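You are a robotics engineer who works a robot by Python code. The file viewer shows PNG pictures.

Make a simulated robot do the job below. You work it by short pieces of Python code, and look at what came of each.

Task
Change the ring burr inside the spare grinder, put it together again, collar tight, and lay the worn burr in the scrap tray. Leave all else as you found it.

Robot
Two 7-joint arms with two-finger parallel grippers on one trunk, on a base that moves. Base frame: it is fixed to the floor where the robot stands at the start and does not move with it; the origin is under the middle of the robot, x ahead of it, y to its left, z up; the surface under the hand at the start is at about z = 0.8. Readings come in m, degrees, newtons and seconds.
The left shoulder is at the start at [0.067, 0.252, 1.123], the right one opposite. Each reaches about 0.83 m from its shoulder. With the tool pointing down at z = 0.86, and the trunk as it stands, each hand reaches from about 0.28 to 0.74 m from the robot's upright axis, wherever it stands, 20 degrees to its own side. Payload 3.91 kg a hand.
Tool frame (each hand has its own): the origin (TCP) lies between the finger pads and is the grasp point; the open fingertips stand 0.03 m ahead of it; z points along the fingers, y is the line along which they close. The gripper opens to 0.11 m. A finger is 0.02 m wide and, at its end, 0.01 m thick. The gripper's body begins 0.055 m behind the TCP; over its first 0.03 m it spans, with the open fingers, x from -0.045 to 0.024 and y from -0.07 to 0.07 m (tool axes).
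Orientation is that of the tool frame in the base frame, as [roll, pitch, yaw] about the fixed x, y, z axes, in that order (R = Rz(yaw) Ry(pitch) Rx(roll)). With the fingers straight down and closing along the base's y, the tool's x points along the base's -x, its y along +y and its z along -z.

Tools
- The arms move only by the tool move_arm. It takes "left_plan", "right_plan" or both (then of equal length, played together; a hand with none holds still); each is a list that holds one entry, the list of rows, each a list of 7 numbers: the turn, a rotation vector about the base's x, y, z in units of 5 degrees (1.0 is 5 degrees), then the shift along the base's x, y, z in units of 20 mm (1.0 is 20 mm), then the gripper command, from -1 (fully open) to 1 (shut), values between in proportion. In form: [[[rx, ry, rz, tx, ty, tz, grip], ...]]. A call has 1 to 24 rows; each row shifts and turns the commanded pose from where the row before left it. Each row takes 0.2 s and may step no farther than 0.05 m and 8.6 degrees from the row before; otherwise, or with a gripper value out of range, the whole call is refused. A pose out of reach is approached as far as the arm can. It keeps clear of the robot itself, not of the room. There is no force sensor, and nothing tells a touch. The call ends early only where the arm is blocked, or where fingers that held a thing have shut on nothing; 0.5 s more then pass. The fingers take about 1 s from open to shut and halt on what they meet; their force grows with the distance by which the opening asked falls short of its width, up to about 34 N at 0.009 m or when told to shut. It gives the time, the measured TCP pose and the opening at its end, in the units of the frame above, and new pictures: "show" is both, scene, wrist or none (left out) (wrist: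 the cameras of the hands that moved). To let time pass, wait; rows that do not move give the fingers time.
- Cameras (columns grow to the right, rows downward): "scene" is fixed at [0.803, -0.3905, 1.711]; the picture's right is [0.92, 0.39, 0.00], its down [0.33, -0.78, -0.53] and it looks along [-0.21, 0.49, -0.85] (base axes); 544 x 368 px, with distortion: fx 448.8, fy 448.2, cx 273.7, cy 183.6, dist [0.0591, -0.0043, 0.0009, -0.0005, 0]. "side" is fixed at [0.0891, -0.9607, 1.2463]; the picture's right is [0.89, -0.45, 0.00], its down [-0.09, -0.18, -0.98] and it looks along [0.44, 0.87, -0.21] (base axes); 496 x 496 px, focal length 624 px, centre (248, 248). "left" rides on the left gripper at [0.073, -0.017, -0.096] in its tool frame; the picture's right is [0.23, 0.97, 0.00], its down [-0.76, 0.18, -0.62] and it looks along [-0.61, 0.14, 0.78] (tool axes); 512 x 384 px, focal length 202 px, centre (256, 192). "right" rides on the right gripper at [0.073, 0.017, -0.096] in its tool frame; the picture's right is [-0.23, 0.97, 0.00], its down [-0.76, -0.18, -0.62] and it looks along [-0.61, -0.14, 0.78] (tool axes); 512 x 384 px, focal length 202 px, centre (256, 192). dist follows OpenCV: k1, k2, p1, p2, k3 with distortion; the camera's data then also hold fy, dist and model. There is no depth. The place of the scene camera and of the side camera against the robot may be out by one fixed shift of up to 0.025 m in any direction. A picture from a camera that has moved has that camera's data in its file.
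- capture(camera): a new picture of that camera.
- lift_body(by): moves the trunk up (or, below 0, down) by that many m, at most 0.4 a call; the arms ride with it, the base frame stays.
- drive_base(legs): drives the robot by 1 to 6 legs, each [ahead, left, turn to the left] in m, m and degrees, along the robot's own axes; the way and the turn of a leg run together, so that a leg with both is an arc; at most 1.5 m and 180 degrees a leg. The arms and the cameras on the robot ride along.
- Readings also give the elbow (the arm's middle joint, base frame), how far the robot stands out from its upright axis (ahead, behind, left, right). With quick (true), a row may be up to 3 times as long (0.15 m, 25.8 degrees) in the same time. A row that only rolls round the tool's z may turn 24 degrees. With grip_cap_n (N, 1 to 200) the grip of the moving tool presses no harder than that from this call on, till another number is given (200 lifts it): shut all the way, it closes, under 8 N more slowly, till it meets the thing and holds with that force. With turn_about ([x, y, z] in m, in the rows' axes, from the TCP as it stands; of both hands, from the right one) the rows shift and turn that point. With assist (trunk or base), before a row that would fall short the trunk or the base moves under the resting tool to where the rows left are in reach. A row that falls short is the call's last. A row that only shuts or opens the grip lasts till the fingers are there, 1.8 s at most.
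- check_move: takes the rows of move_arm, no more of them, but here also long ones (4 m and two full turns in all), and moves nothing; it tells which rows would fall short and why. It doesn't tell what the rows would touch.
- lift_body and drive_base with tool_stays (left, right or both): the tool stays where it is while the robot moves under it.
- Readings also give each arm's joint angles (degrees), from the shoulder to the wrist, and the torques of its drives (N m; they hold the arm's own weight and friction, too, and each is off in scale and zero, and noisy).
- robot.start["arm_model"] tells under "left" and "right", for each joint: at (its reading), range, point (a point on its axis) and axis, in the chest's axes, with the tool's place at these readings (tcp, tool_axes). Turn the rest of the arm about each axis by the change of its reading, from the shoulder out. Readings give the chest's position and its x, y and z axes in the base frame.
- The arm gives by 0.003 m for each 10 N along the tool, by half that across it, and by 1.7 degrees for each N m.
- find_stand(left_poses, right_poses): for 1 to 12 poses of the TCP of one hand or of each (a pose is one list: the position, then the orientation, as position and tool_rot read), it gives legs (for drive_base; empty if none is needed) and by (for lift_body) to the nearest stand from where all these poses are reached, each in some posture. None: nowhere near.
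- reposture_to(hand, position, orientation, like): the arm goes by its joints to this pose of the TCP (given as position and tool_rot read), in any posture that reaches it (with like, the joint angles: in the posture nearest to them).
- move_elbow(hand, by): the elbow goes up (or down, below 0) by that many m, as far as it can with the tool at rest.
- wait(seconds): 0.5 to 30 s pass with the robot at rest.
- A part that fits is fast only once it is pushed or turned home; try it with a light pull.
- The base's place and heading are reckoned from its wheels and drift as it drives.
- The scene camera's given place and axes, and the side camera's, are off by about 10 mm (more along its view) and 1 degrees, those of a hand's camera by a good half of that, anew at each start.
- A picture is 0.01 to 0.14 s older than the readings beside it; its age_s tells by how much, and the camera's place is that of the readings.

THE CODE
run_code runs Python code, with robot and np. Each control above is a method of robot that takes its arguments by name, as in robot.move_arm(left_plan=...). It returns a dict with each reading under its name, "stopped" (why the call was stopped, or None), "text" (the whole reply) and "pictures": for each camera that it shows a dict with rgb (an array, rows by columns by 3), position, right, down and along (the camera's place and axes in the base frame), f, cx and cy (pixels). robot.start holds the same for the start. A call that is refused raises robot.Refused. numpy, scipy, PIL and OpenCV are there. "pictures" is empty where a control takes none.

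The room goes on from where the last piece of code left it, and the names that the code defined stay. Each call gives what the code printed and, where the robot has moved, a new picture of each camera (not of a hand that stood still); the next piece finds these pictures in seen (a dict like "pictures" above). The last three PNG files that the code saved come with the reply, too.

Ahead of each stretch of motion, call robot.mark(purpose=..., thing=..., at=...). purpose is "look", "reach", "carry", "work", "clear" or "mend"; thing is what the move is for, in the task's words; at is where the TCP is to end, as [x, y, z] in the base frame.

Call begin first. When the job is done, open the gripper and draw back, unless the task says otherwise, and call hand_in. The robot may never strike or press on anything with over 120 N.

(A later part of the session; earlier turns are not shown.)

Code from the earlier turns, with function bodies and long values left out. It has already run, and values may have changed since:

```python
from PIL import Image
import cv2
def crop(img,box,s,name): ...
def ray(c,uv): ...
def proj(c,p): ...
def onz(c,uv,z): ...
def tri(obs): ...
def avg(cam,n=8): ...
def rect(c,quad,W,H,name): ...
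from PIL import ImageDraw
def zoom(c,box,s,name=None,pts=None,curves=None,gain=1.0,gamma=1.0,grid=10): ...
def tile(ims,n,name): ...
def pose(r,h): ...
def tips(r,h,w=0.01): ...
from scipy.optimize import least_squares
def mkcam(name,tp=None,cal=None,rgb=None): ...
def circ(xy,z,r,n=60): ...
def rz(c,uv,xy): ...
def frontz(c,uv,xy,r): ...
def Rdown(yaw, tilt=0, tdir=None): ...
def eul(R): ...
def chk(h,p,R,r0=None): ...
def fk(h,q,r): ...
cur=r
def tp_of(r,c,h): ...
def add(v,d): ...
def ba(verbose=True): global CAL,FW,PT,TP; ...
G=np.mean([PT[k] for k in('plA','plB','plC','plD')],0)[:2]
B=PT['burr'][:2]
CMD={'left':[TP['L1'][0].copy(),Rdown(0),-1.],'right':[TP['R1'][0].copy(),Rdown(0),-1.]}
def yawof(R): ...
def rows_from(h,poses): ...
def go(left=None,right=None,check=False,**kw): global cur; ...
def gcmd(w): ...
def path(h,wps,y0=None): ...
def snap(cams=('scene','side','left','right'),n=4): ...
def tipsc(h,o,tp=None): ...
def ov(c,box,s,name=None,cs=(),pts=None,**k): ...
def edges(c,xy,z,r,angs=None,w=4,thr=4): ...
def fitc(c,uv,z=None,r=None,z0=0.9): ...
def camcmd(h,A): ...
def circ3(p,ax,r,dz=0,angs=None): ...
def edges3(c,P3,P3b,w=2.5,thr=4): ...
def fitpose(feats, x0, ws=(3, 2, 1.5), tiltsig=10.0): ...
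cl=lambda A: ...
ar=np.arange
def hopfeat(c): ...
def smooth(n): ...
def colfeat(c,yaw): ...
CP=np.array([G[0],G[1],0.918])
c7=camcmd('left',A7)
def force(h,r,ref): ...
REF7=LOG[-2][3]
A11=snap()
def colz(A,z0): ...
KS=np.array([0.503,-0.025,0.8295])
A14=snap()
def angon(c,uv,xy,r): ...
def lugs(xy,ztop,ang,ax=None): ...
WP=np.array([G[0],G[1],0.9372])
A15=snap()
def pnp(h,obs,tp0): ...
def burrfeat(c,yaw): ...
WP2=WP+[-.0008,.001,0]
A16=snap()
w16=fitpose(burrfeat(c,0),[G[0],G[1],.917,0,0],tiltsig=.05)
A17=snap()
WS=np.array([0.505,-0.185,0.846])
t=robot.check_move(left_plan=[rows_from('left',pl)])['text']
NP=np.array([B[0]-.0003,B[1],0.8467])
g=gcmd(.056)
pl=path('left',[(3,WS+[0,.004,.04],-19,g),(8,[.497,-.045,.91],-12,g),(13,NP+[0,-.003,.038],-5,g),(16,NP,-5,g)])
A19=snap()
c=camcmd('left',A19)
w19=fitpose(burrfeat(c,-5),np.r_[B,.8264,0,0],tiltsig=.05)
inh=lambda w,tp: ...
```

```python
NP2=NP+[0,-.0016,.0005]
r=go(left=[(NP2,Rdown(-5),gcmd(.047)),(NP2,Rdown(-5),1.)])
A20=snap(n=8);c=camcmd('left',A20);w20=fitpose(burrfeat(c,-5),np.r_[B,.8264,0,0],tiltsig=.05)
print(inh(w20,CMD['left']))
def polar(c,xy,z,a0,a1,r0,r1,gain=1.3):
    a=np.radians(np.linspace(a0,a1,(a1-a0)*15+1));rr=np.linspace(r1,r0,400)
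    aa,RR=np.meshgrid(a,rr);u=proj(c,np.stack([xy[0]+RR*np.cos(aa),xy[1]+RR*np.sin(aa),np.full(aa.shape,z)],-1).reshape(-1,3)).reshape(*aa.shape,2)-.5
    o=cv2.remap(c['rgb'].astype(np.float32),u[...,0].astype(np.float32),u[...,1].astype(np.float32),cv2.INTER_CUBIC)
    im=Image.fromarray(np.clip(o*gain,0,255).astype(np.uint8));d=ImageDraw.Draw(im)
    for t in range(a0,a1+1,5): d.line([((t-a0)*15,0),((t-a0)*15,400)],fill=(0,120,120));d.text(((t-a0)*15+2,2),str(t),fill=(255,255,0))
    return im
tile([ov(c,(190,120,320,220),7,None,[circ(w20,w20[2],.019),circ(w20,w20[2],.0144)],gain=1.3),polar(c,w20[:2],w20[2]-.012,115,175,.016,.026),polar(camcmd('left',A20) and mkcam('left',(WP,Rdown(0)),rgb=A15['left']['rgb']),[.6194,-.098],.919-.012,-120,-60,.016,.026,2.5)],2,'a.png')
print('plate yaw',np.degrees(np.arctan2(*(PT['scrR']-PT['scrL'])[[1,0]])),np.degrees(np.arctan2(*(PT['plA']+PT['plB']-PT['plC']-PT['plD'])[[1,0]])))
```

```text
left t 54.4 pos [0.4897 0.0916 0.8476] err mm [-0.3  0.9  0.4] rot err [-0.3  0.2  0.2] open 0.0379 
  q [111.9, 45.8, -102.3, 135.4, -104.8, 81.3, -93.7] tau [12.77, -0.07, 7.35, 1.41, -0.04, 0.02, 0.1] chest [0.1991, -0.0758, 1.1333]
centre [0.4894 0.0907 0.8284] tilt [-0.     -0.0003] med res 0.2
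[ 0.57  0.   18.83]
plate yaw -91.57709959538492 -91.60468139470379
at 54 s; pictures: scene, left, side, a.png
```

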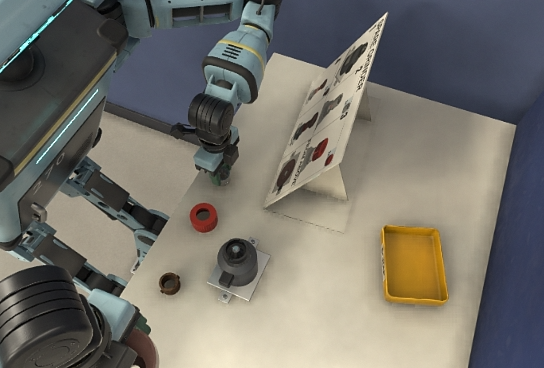

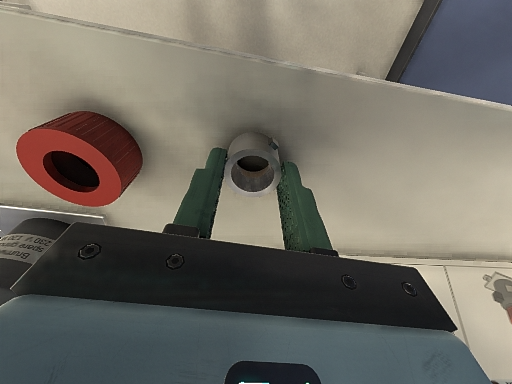

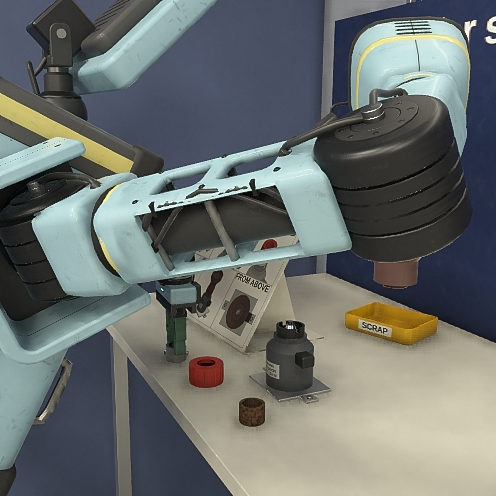

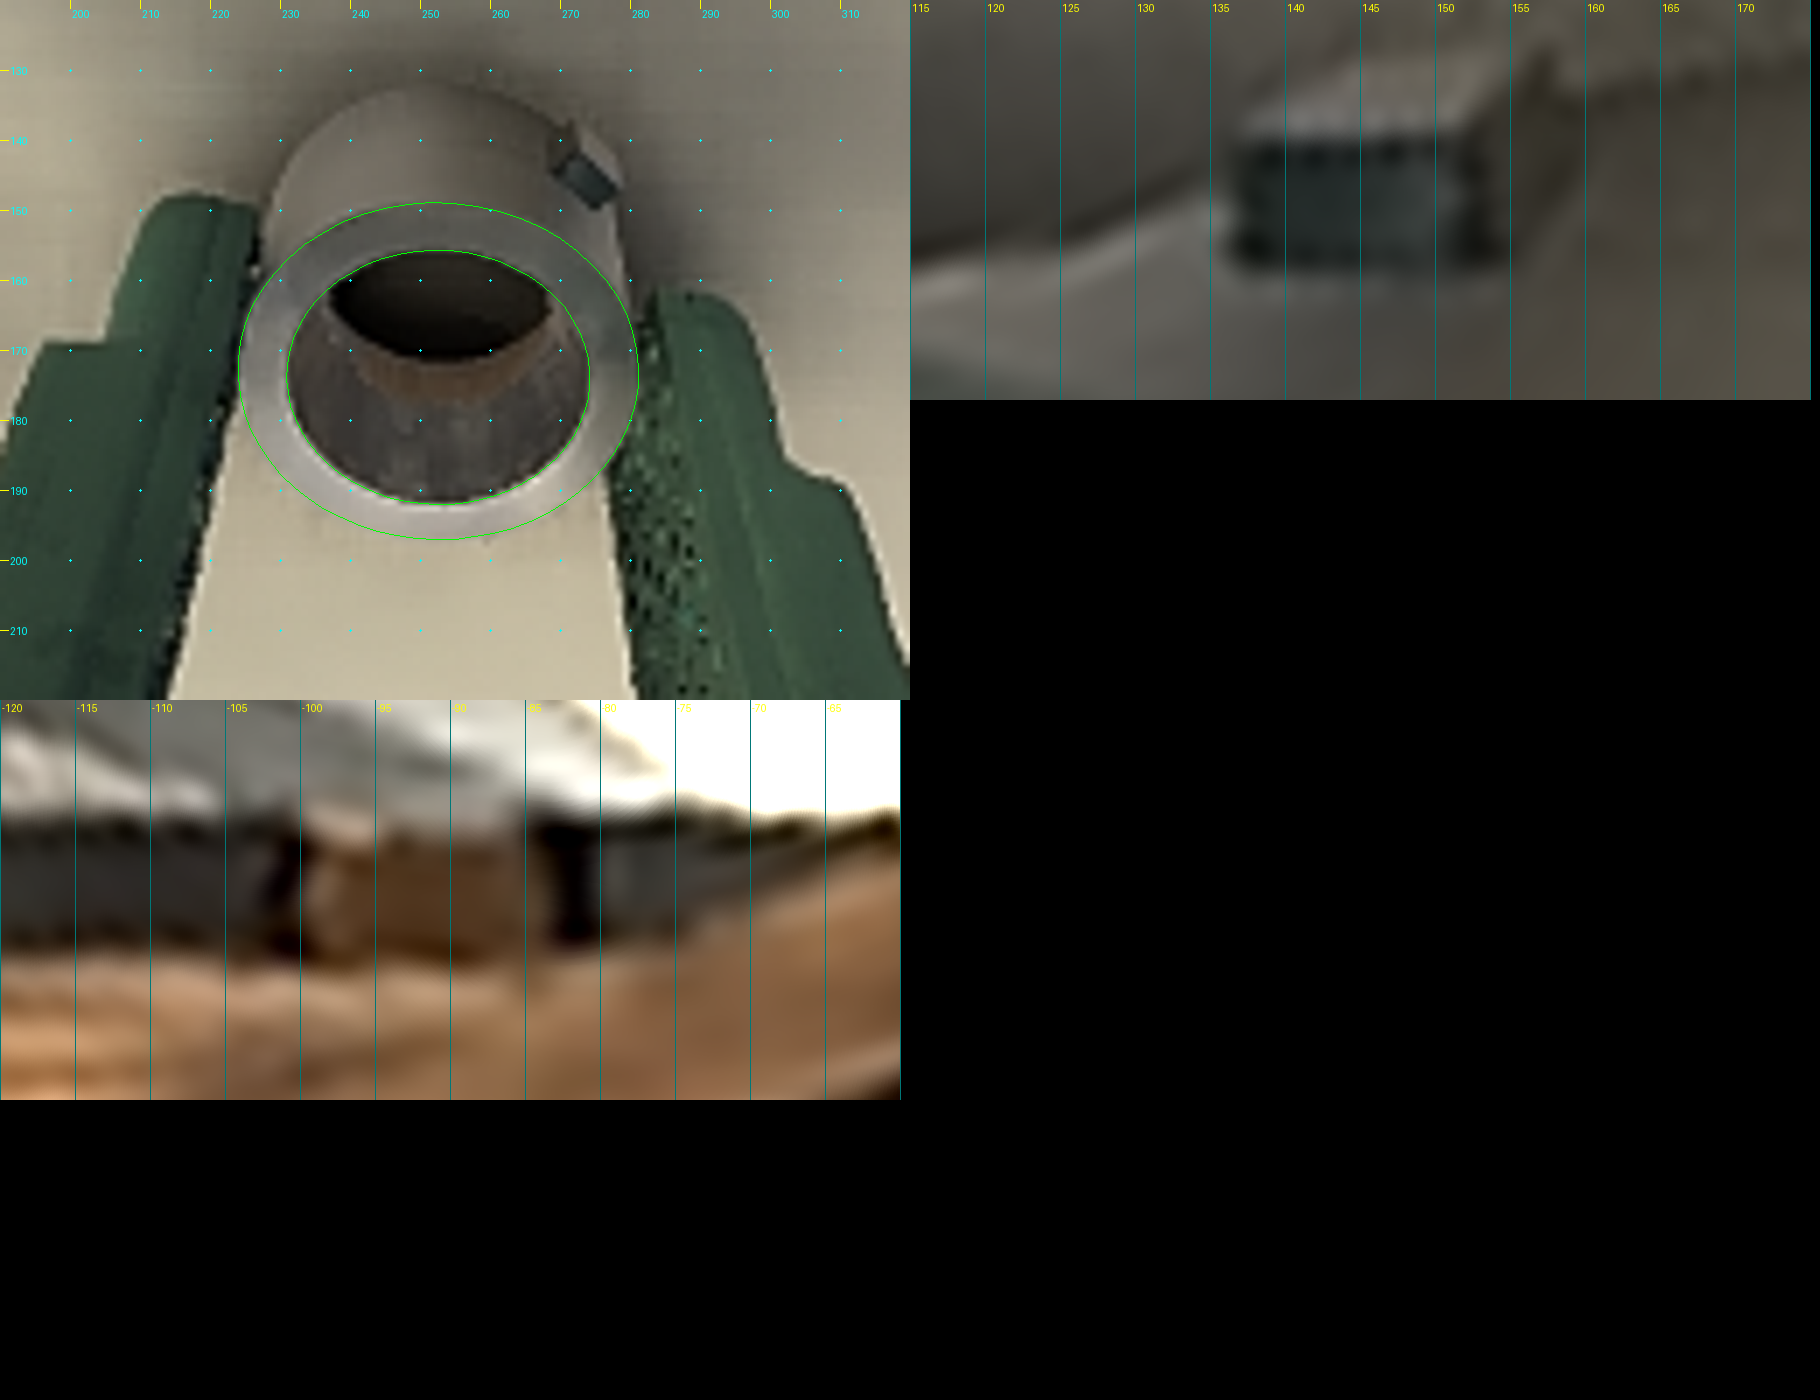

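```python
YI=-61.3
robot.mark(purpose="carry",thing="new ring burr: into the grinder",at=[float(G[0]),float(G[1]),0.937])
IP=np.array([G[0]-.0006,G[1]+.0008,0.9555])
pl=path('left',[(3,NP2+[.004,-.004,.045],-10,1),(8,[.555,0.0,.972],-38,1),(13,[IP[0]-.001,IP[1]+.002,.982],YI+1,1),(17,IP,YI,1)])
t=robot.check_move(left_plan=[rows_from('left',pl)])['text'];print(t)
if 'every row' in t:
    r=go(left=pl)
    A21=snap(n=8);c=camcmd('left',A21);w21=fitpose(burrfeat(c,YI),np.r_[IP[:2],IP[2]-.019,0,0],tiltsig=.05);print(inh(w21,CMD['left']))
    body=[circ(G,.905,.0235),circ(G,.8894,.0275),circ(G,.8685,.04)]
    tile([ov(c,(180,30,335,210),5,None,body,np.array(list(PT.values())),gain=1.6),ov(A21['side'],(265,295,320,350),14,None,[circ(G,.908,.019)],gain=1.3),zoom(A21['right'],(415,15,505,95),8,gain=2.2),zoom(c,(210,105,300,180),9,gain=2.2)],2,'a.png')
```

```text
every row is in reach
left t 58.2 pos [ 0.6207 -0.0981  0.9557] err mm [-0.5  0.3  0.2] rot err [-0.1  0.3  0. ] open 0.0379 
  q [121.8, 9.2, -90.9, 91.4, -85.9, 89.7, -159.2] tau [18.47, 0.07, 8.64, -0.66, -0.18, -0.09, 0.06] chest [0.1998, -0.0745, 1.1338]
centre [ 0.6209 -0.0979  0.9367] tilt [-0.0001  0.    ] med res 0.19
[ 0.62  0.   18.78]
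at 58 s; pictures: scene, left, side, a.png
```

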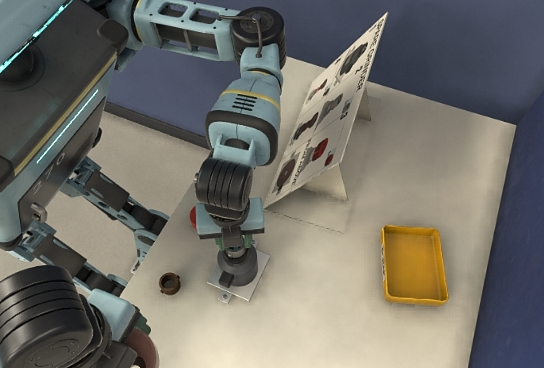

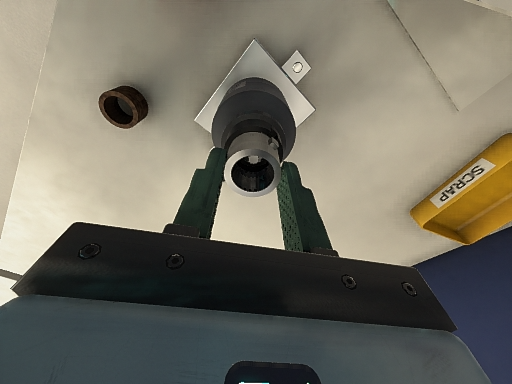

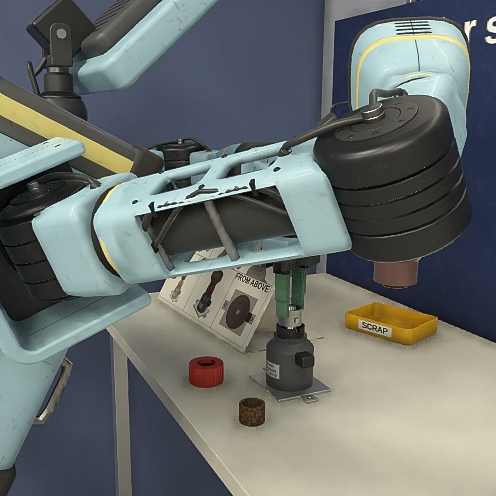

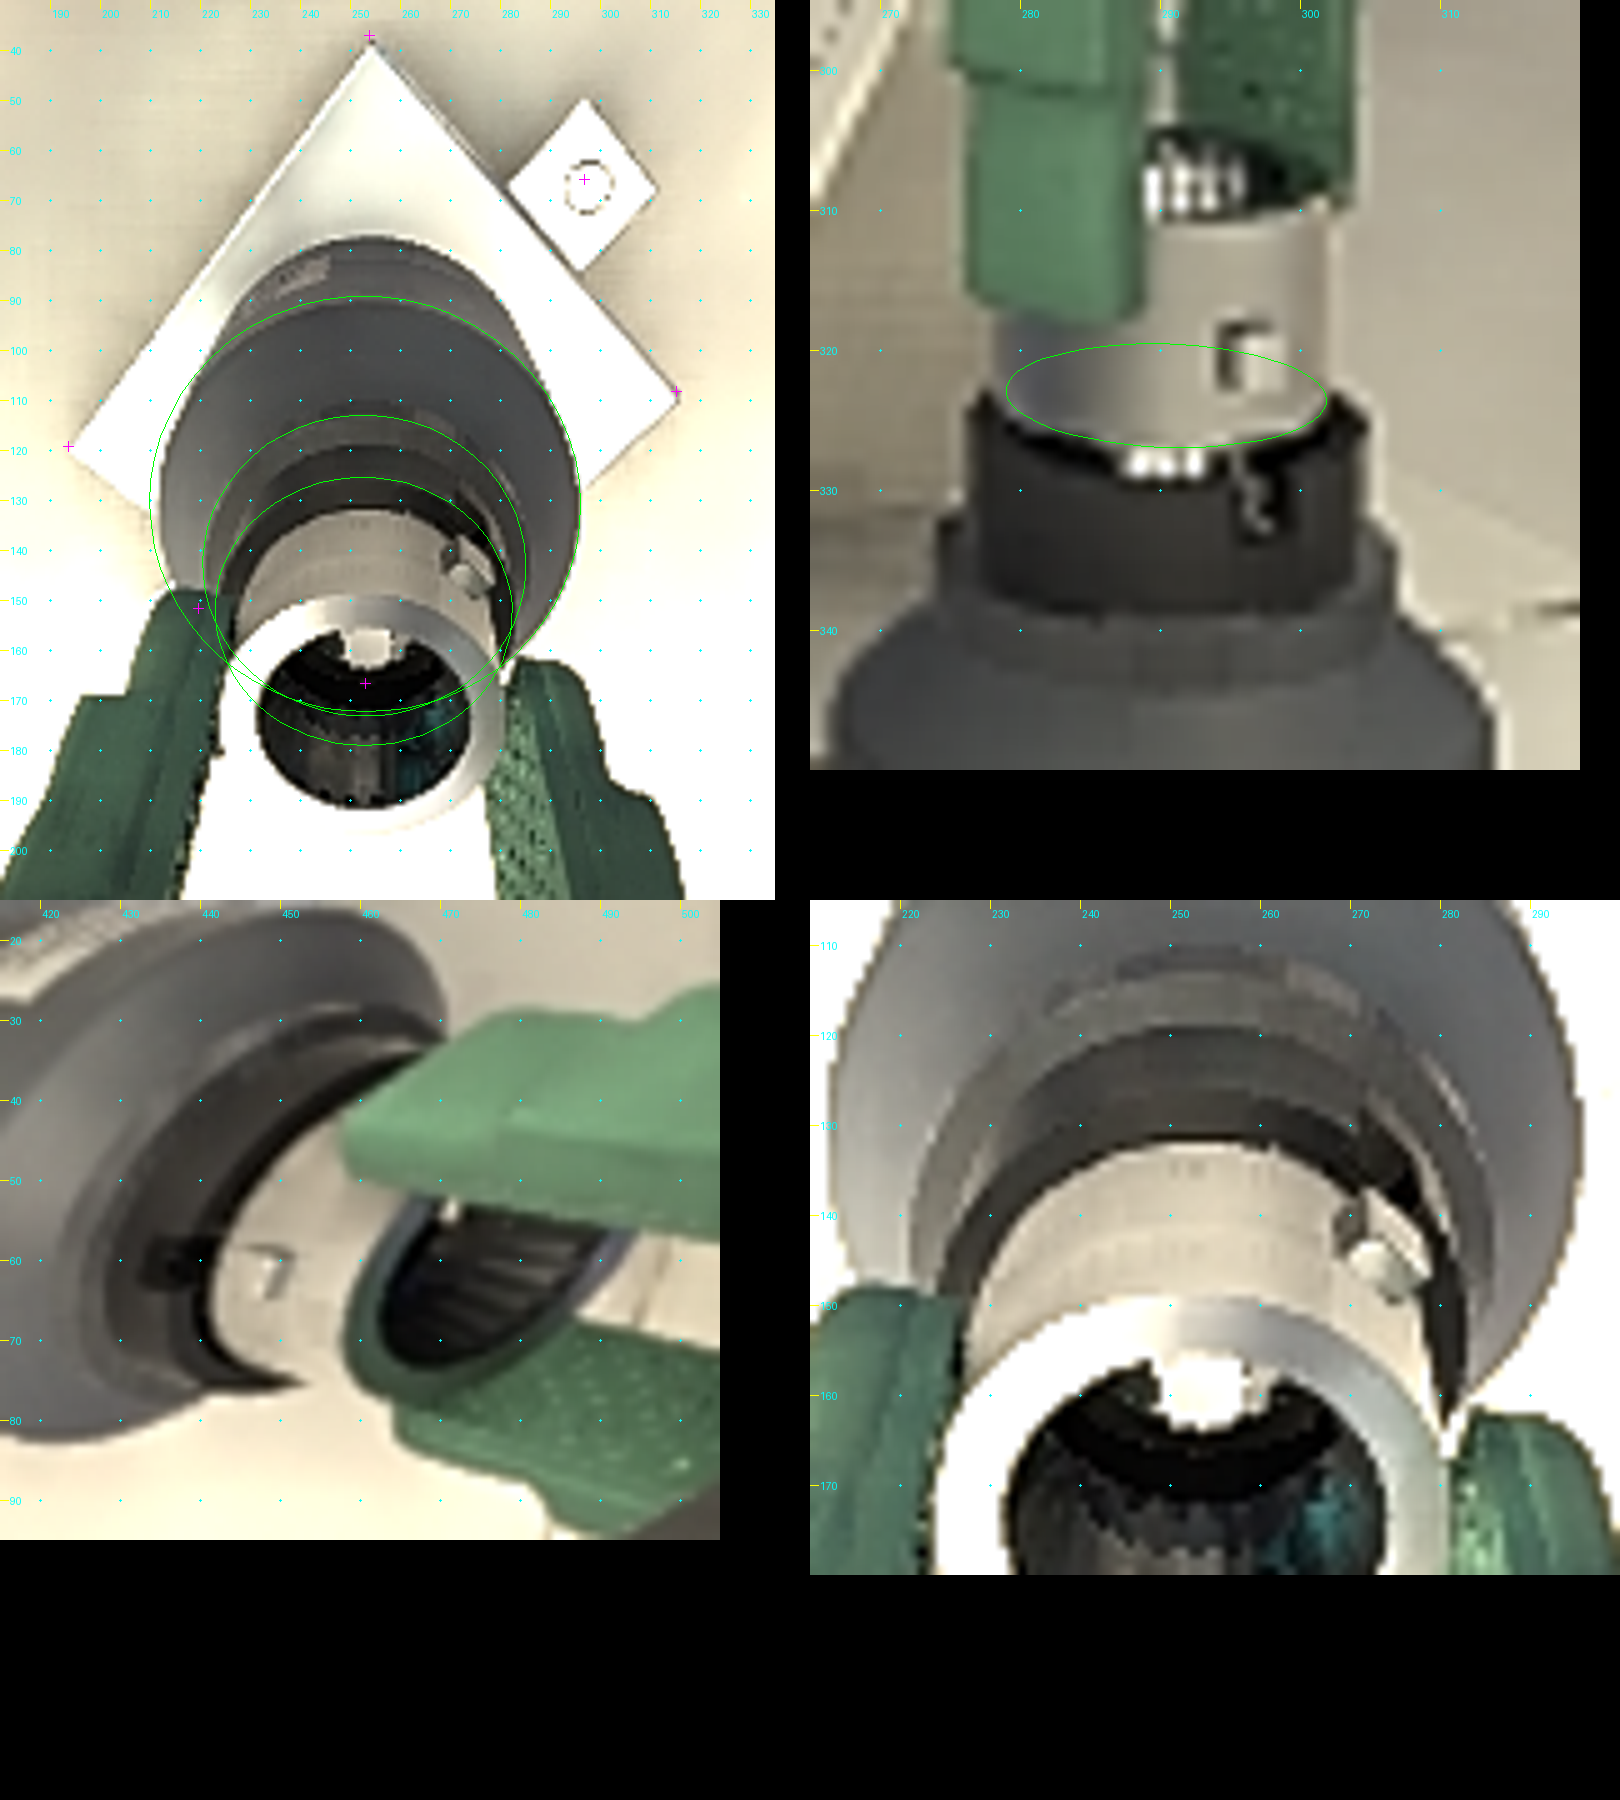

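```python
def bodyxy(c,yaw):
    out=[]
    for z,r_,a in((.8894,.0235,ar(135,226,4)),(.8685,.0397,np.r_[ar(85,125,3),ar(235,275,3)]),(.8022,.0397,ar(150,211,3))):
        x=np.array([G[0],G[1]]);a=a+yaw
        for w in(2,1.2):
            f=lambda x,a:circ3(np.r_[x,z],[0,0,1],r_,0,a)
            e,n,i=edges3(c,f(x,a),f(x,a+.5),w,thr=2)
            s=least_squares(lambda x:np.r_[((proj(c,f(x,a))[i]-e)*n).sum(1),(x-G)/.01],x,loss='cauchy',f_scale=.3,x_scale=.01);x=s.x
        out.append(x)
    return np.array(out)
c16=mkcam('left',(WP2,Rdown(0)),rgb=A16['left']['rgb'])
b16=bodyxy(c16,0);b21=bodyxy(c,YI)
t16=(b16-w16[:2])@Rdown(0)[:2,:2];t21=(b21-w21[:2])@Rdown(YI)[:2,:2]
print(t16*1000,t21*1000,(t21-t16)@Rdown(YI)[:2,:2].T*1000,sep='\n')
print((b21-G)*1000)
tile([polar(c,b21[0],.905,58,118,.016,.026,3),polar(c,w21[:2],w21[2]-.012,58,118,.016,.026)],1,'a.png')
```

```text
[[-0.6915 -0.0727]
 [-1.0739 -0.2705]
 [-1.1443  0.5098]]
[[-1.8519  0.7254]
 [-2.4189  0.765 ]
 [-2.5756  1.2766]]
[[ 1.2573 -0.6345]
 [ 1.5543 -0.6825]
 [ 1.3599 -0.8873]]
[[ 0.6335  0.0657]
 [ 0.9405 -0.4126]
 [ 1.4645 -0.3045]]
at 58 s; pictures: a.png
```

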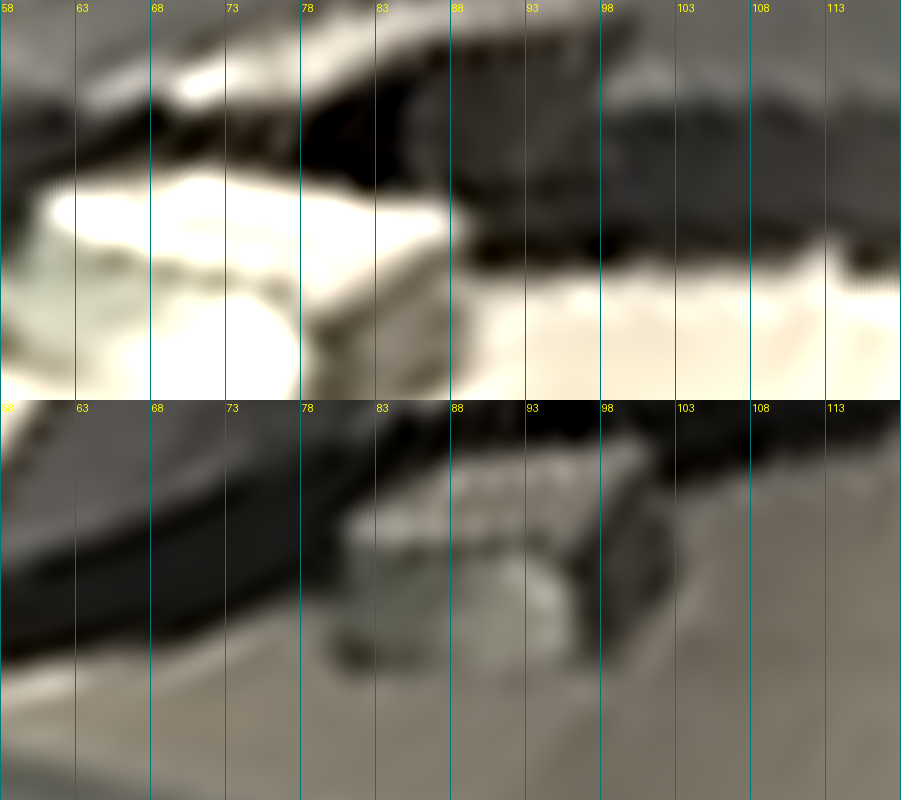

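```python
IP2=IP+[.0009,-.0005,0]
r=go(left=path('left',[(1,IP2-[0,0,.0005],YI,1),(8,np.r_[IP2[:2],.9365],YI,1)]));print(force('left',cur,REF7))
A22=snap(n=8);c=camcmd('left',A22);w22=fitpose(burrfeat(c,YI),np.r_[IP[:2],.918,0,0],tiltsig=.05);print(inh(w22,CMD['left']))
tile([zoom(A14['side'],(265,295,320,350),12,gain=1.3),zoom(A22['side'],(265,295,320,350),12,gain=1.3),zoom(A22['right'],(415,15,505,95),8,gain=2.2),zoom(c,(210,115,300,200),8,gain=1.8)],2,'a.png')
```

```text
left t 60.0 pos [ 0.6224 -0.1005  0.9386] err mm [ 0.3 -1.6  2.1] rot err [0.  0.4 0. ] open 0.0379 
  q [120.2, 8.9, -92.0, 90.9, -87.5, 88.4, -159.4] tau [17.01, -0.59, 8.63, -0.61, 0.07, 0.05, -0.05] chest [0.1995, -0.0744, 1.1338]
('F by hand', array([ 2. , -1.8, -4.5]), 'Mz', np.float64(-0.1), 'fk', array([ 0.6225, -0.0999,  0.9371]))
centre [ 0.6218 -0.0984  0.9178] tilt [0. 0.] med res 0.19
[ 0.62 -0.03 18.71]
at 60 s; pictures: scene, left, side, a.png
```

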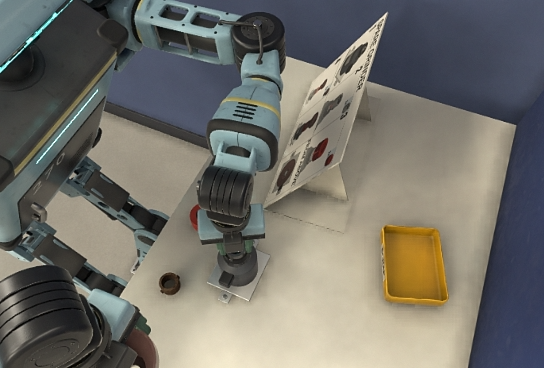

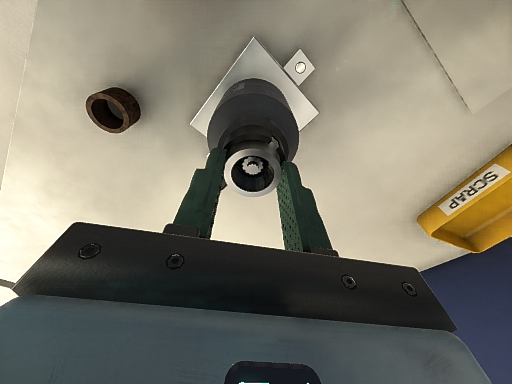

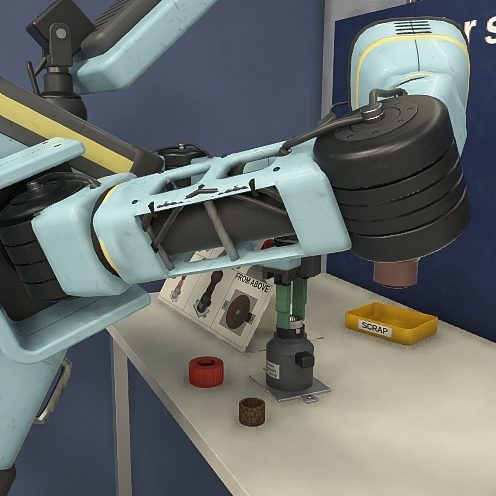

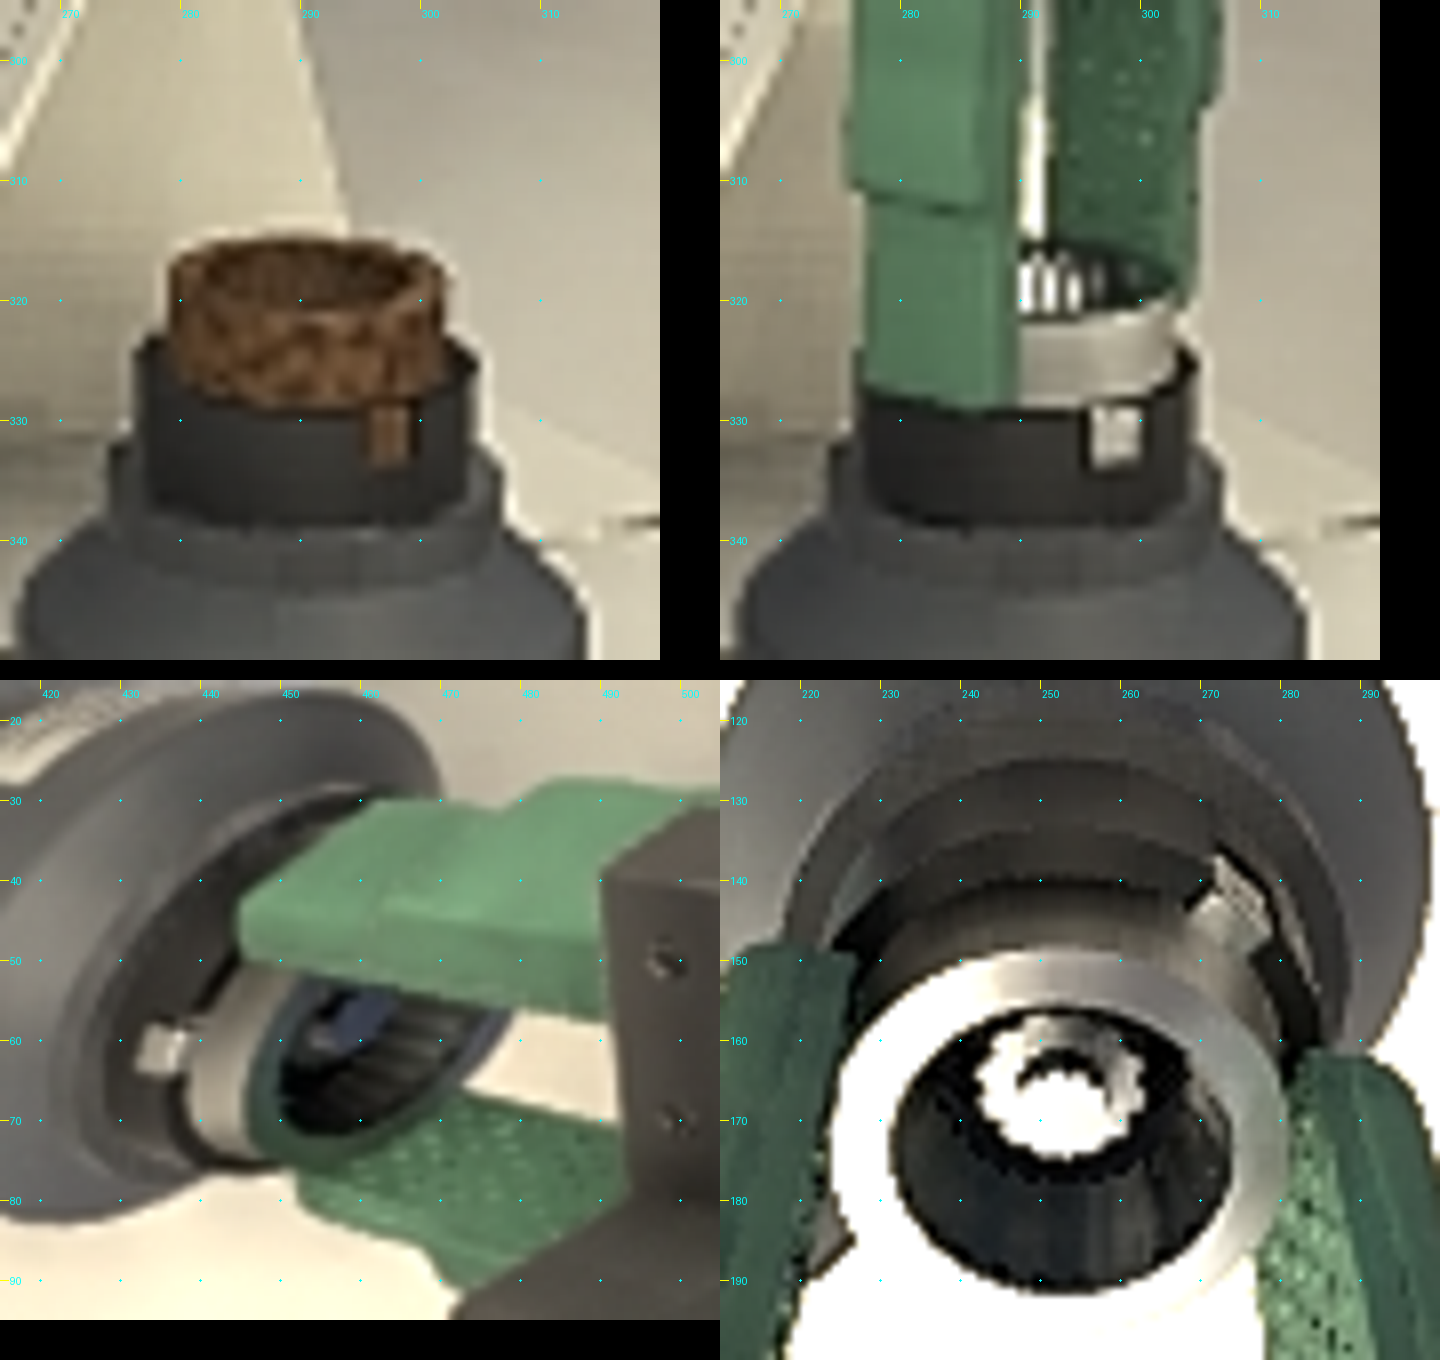

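```python
k=fitpose([(A20['scene'],.0293,0,ar(30,200,8)),(A20['scene'],.0157,0,ar(220,380,10)),(A20['side'],.0293,0,ar(-10,140,8)),(A20['side'],.0293,-.0335,ar(180,310,8))],[KS[0],KS[1],.8322,0,0],ws=(2,1.5),tiltsig=.05)
robot.mark(purpose="work",thing="new ring burr: press it home",at=[float(G[0]),float(G[1]),0.9355])
IP3=np.array([IP2[0]-.0008,IP2[1]+.0005,.935])
r=go(left=[(IP3,Rdown(YI),1.),(IP3,Rdown(YI),1.)]);print(force('left',cur,REF7))
robot.mark(purpose="clear",thing="new ring burr",at=[float(G[0]),float(G[1]),0.965])
IP4=IP3+[0,0,.002]
r=go(left=[(IP4,Rdown(YI),1.),(IP4,Rdown(YI),gcmd(.054))])
KP=np.array([k[0],k[1],.832])
robot.mark(purpose="reach",thing="collar",at=KP.tolist())
g=gcmd(.08)
pl=path('left',[(3,IP4+[-.002,.001,.03],YI+5,gcmd(.065)),(11,[KP[0]+.01,KP[1]-.005,.945],85,g),(14,KP+[0,0,.05],95,g),(18,KP,95,g)])
t=robot.check_move(left_plan=[rows_from('left',pl)])['text'];print(t)
if 'every row' in t:
    r=go(left=pl)
    A23=snap(n=6);c=camcmd('left',A23)
    def colfeat(c,yaw): return [(c,.0293,0,yaw+ar(-70,71,5)),(c,.0157,0,yaw+ar(100,260,5)),(c,.0293,-.0335,yaw+ar(135,225,5))]
    k23=fitpose(colfeat(c,95),k,tiltsig=.05);print(inh(k23,CMD['left']))
    k7=fitpose(colfeat(c7,-68),[G[0],G[1],.924,0,0],tiltsig=.05);print(inh(k7,(CP,Rdown(-68))))
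    tile([zoom(A23['side'],(265,295,320,350),12,gain=1.3),zoom(A23['right'],(415,15,505,95),8,gain=2.2)],2,'a.png')
```

```text
centre [ 0.502  -0.0249  0.8323] tilt [0.0005 0.0016] med res 0.16
left t 60.4 pos [ 0.6223 -0.1004  0.9386] err mm [ 1.  -2.   3.6] rot err [-0.1  0.3  0. ] open 0.0379 
  q [120.2, 9.0, -92.0, 91.1, -87.6, 88.3, -159.4] tau [15.48, -0.53, 6.76, -0.63, 0.1, 0.29, -0.03] chest [0.1994, -0.0746, 1.1339]
('F by hand', array([ 2.1, -1.3, -8.9]), 'Mz', np.float64(-0.08), 'fk', array([ 0.6223, -0.0997,  0.9371]))
left t 61.1 pos [ 0.6204 -0.0989  0.9344] err mm [-0.9 -0.5 -2.6] rot err [-0.1  0.3  0. ] open 0.0538 
  q [120.0, 9.2, -92.2, 91.4, -87.8, 88.1, -159.3] tau [18.54, 0.24, 8.8, -0.48, -0.05, -0.02, 0.11] chest [0.1998, -0.0744, 1.1337]
WARNING step left 0.02592095511751365 24.264704228577287
every row is in reach
Traceback (most recent call last):
  File "code37", line 15, in <module>
    r=go(left=pl)
  File "code12", line 73, in go
    r=robot.move_arm(**a,**kw);cur=r
Refused: row 5 steps farther than a row can; nothing moved
at 61 s; pictures: scene, left, side
```

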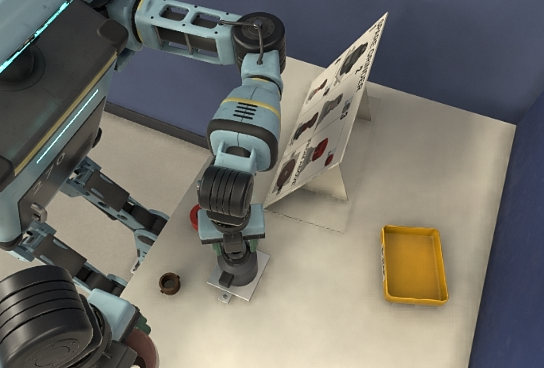

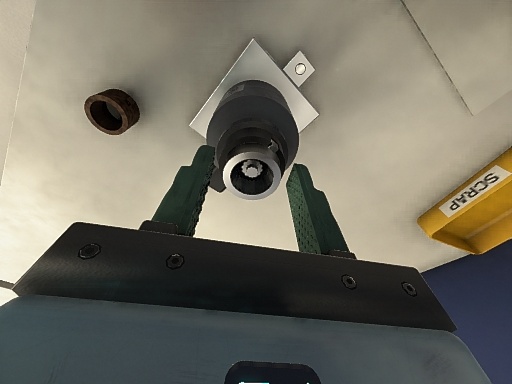

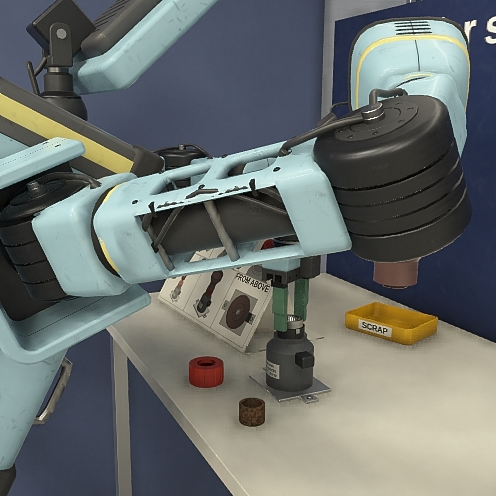

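```python
def evenyaw(ps,y0,y1,n=None):
    n=n or len(ps)
    return [(p,Rdown(y0+(y1-y0)*min(1,(i+1)/n)),g) for i,(p,_,g) in enumerate(ps)]
pl=evenyaw(path('left',[(3,IP4+[-.001,.0005,.028],YI,gcmd(.068)),(11,[KP[0]+.01,KP[1]-.005,.94],YI,g),(14,KP+[0,0,.05],YI,g),(18,KP,YI,g)]),YI,90)
t=robot.check_move(left_plan=[rows_from('left',pl)])['text'];print(t)
if 'every row' in t:
    r=go(left=pl)
    A23=snap(n=6);c=camcmd('left',A23)
    def colfeat(c,yaw): return [(c,.0293,0,yaw+ar(-70,71,5)),(c,.0157,0,yaw+ar(100,260,5)),(c,.0293,-.0335,yaw+ar(135,225,5))]
    k23=fitpose(colfeat(c,90),k,tiltsig=.05);print(inh(k23,CMD['left']))
    k7=fitpose(colfeat(c7,-68),[G[0],G[1],.924,0,0],tiltsig=.05);print(inh(k7,(CP,Rdown(-68))))
    tile([zoom(A23['side'],(265,295,320,350),12,gain=1.3),zoom(A23['right'],(415,15,505,95),8,gain=2.2),zoom(A23['scene'],(210,230,265,285),12)],3,'a.png')
```

```text
every row is in reach
left t 65.1 pos [ 0.5033 -0.0261  0.8331] err mm [ 1.3 -1.2  1.1] rot err [0.1 0.2 0.4] open 0.079 
  q [112.2, 22.1, -103.3, 121.6, -102.6, 79.9, 11.5] tau [15.13, -0.44, 8.58, 1.47, -0.17, -0.02, 0.13] chest [0.1998, -0.0763, 1.1327]
centre [ 0.4994 -0.0233  0.83  ] tilt [-0.0001 -0.0057] med res 0.19
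[-1.64  2.64  1.99]
centre [ 0.6225 -0.0999  0.9214] tilt [-0.0017  0.0009] med res 0.17
[-0.9   0.39 -3.38]
at 65 s; pictures: scene, left, side
```

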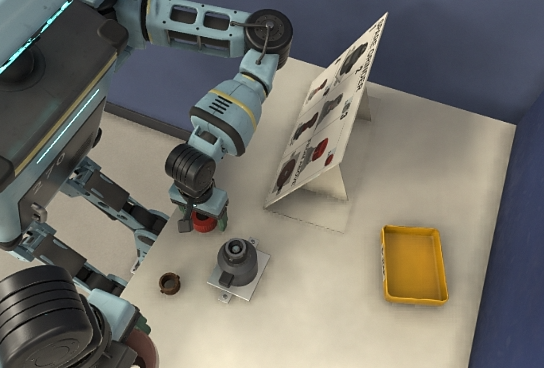

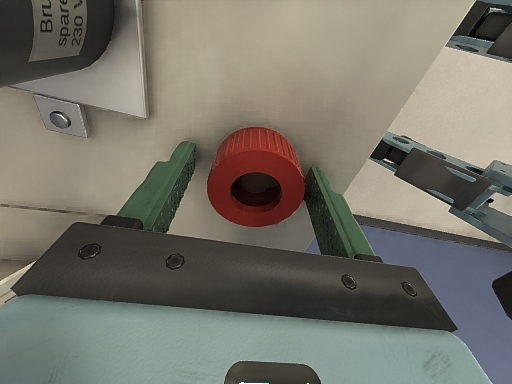

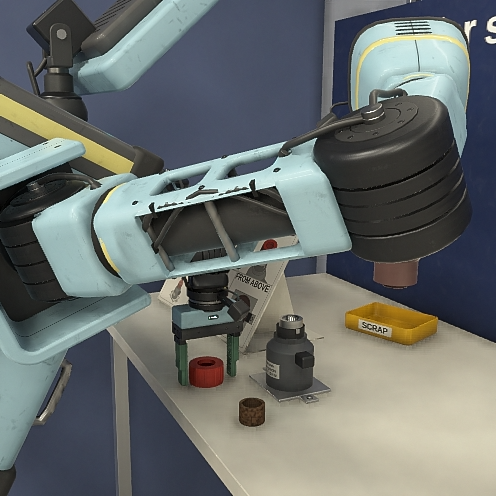

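```python
tile([zoom(A23['side'],(265,295,320,350),10,gain=1.3),zoom(A23['right'],(415,15,505,95),6,gain=2.2),zoom(A23['scene'],(210,230,265,285),10)],3,'b.png')
KP2=KP+[-.0023,.0008,0]
r=go(left=[(KP2,Rdown(90),gcmd(.068)),(KP2,Rdown(90),1.)])
robot.mark(purpose="carry",thing="collar: onto the grinder",at=[float(G[0]),float(G[1]),0.929])
KH=np.array([G[0]-.0005,G[1]+.0005,.956])
pl=evenyaw(path('left',[(4,KP2+[0,0,.05],90,1),(9,[.525,-.04,.958],90,1),(15,[KH[0]-.003,KH[1]+.002,.978],90,1),(20,KH,90,1)]),90,261)
t=robot.check_move(left_plan=[rows_from('left',pl)])['text'];print(t)
if 'every row' in t:
    r=go(left=pl)
    A24=snap(n=6);c=camcmd('left',A24)
    k24=fitpose(colfeat(c,261),np.r_[KH[:2],KH[2]-.002,0,0],tiltsig=.05);print(inh(k24,CMD['left']))
    b7=bodyxy(c7,-68);b24=bodyxy(c,261)
    t7=(b7-k7[:2])@Rdown(-68)[:2,:2];t24=(b24-k24[:2])@Rdown(261)[:2,:2]
    print(t7*1000,t24*1000,(t24-t7)@Rdown(261)[:2,:2].T*1000,(b24-G)*1000,sep='\n')
    cs=[circ(G,.9565,.0293),circ(G,.923,.0293)]
    tile([ov(c,(170,20,335,240),4,None,body,np.array(list(PT.values())),gain=1.3),ov(A24['side'],(260,280,325,350),12,None,cs,gain=1.3)],2,'a.png')
```

```text
left t 66.1 pos [ 0.5009 -0.0246  0.8321] err mm [ 1.2 -0.5  0.1] rot err [0.1 0.2 0.4] open 0.0575 
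  q [112.1, 22.2, -103.3, 122.1, -102.8, 80.0, 11.9] tau [15.2, -1.44, 8.53, 1.25, -0.12, -0.03, 0.09] chest [0.1997, -0.0763, 1.1327]
every row is in reach
left t 70.6 pos [ 0.6217 -0.0973  0.9551] err mm [ 0.4  1.4 -0.9] rot err [0.  0.1 0.1] open 0.0575 
  q [122.9, 9.3, -92.2, 91.5, -85.1, 88.6, 163.0] tau [18.91, -0.35, 8.95, -0.93, -0.13, -0.06, -0.08] chest [0.1991, -0.0758, 1.1325]
centre [ 0.6215 -0.0997  0.9545] tilt [0.0005 0.0004] med res 0.11
[-0.91  0.33  1.48]
[[ 1.7222 -1.6573]
 [-0.1362 -0.5015]
 [ 0.3929 -0.1252]]
[[-0.6217  0.0627]
 [-1.7357  0.1223]
 [-1.3124  0.2635]]
[[ 1.3322 -2.5842]
 [ 0.366  -1.6774]
 [ 0.1171 -1.7451]]
[[-0.348  -1.0794]
 [-0.4634 -2.189 ]
 [-0.2578 -1.793 ]]
at 71 s; pictures: scene, left, side, b.png, a.png
```

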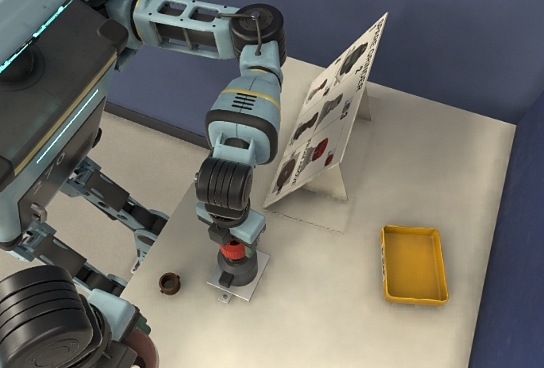

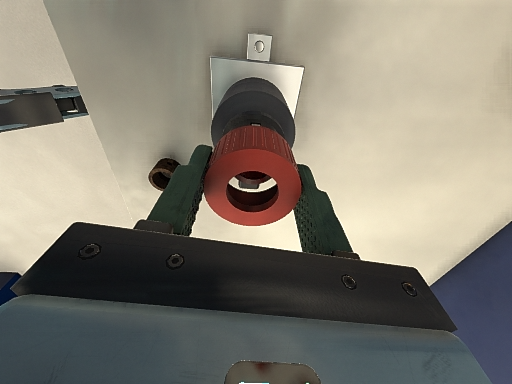

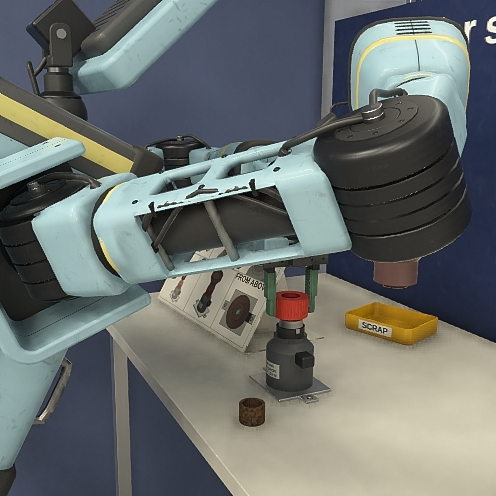

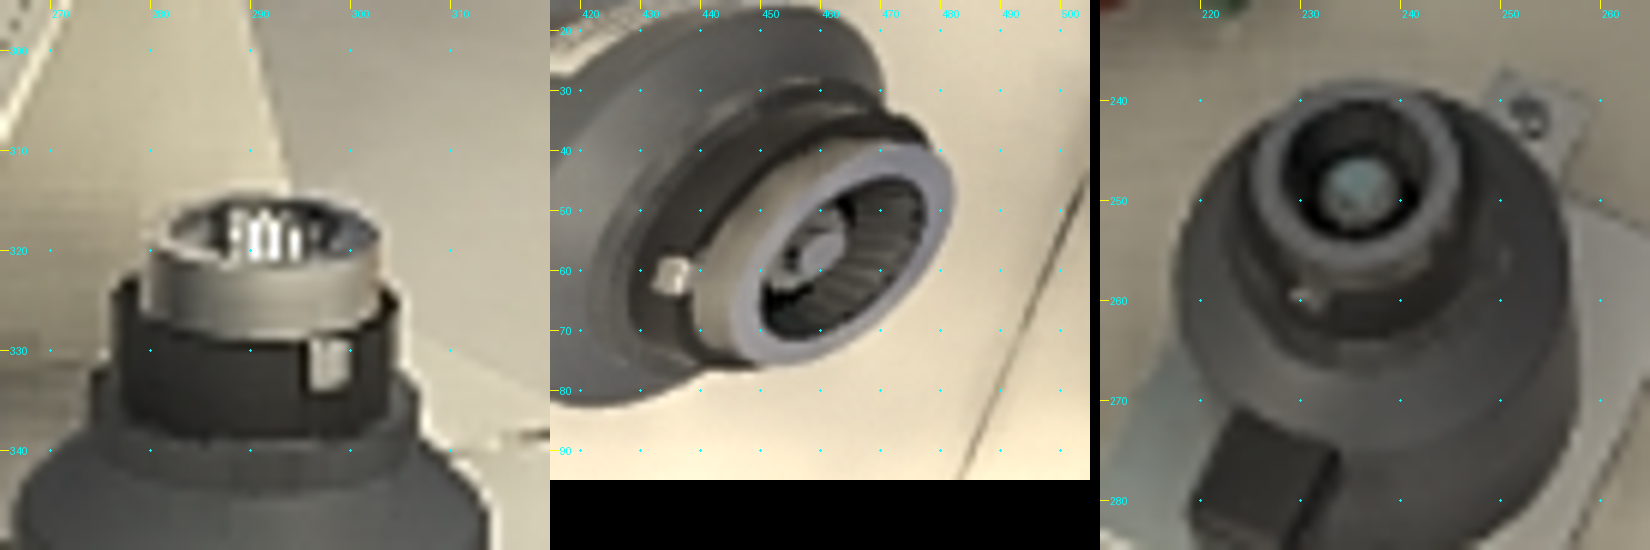

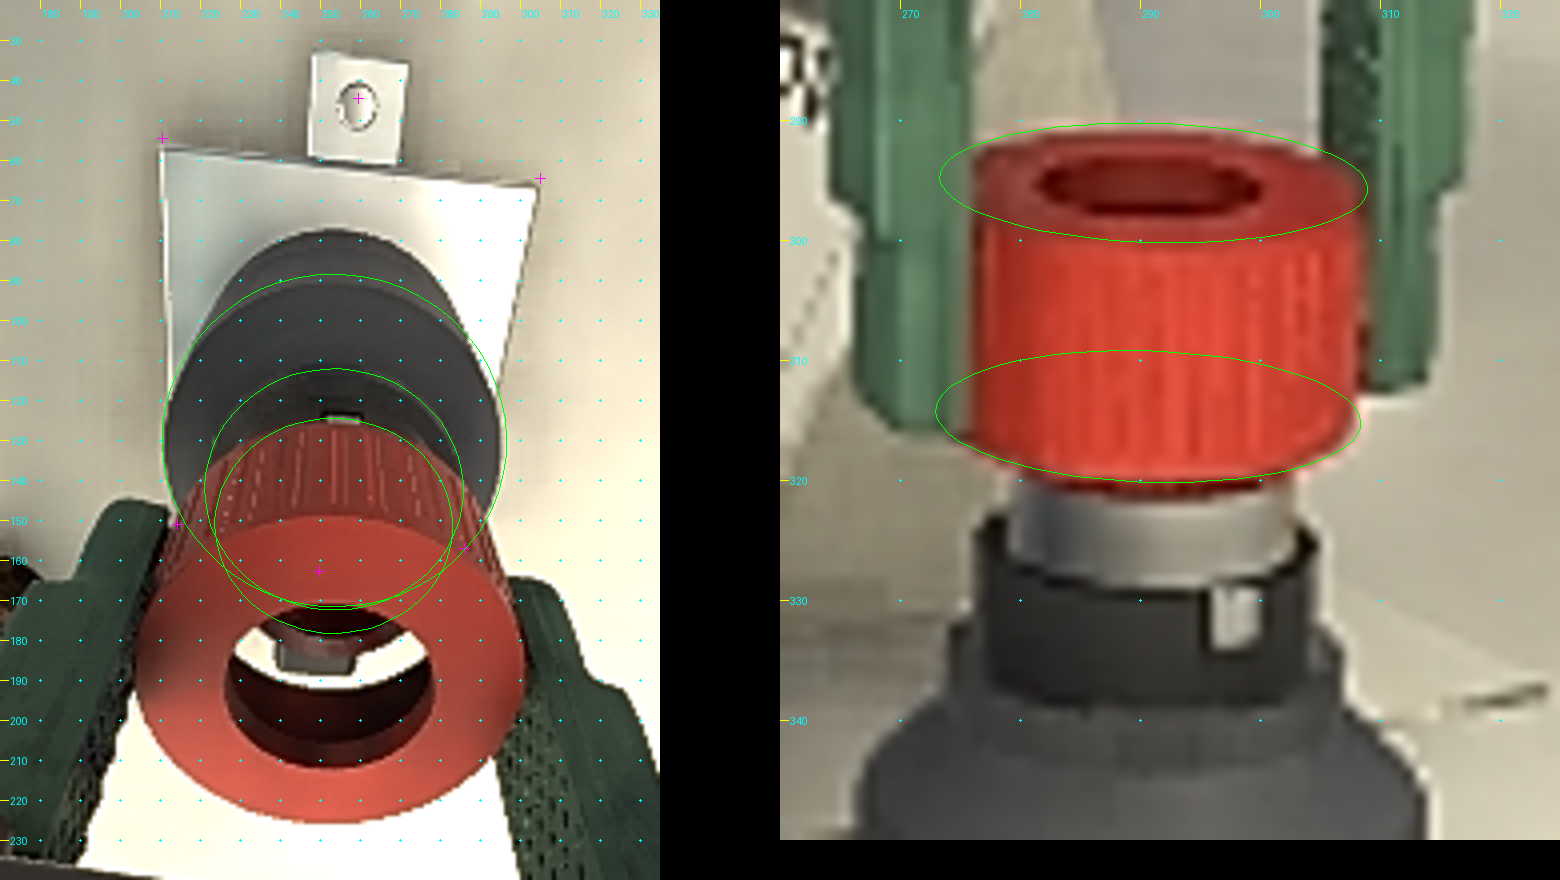

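```python
K1=np.array([G[0]-.0002,G[1]-.0006,.9275])
r=go(left=path('left',[(2,np.r_[K1[:2],.951],261,1),(7,K1,261,1)],y0=261));print(force('left',cur,REF7))
A25=snap(n=6);c=camcmd('left',A25);print(colz(A25,.9295))
k25=fitpose(colfeat(c,261),np.r_[K1[:2],K1[2]-.002,0,0],tiltsig=.05);print(inh(k25,CMD['left']))
tile([zoom(A['side'],(255,295,330,360),10) for A in(A11,A25)],2,'a.png')
```

```text
left t 72.3 pos [ 0.6215 -0.0999  0.9305] err mm [-0.1 -0.1  3. ] rot err [0.  0.  0.1] open 0.0575 
  q [120.6, 9.0, -93.8, 91.3, -87.5, 86.5, 163.2] tau [16.6, -1.47, 7.97, -0.6, -0.39, -0.54, 0.09] chest [0.1986, -0.0754, 1.1326]
('F by hand', array([ 2.5, -3.8, -6.6]), 'Mz', np.float64(0.04), 'fk', array([ 0.6224, -0.0995,  0.9293]))
(np.float64(0.8961), np.float64(0.9296))
centre [ 0.6218 -0.1009  0.926 ] tilt [0.0002 0.0005] med res 0.11
[-1.01  0.36  1.55]
at 72 s; pictures: scene, left, side, a.png
```

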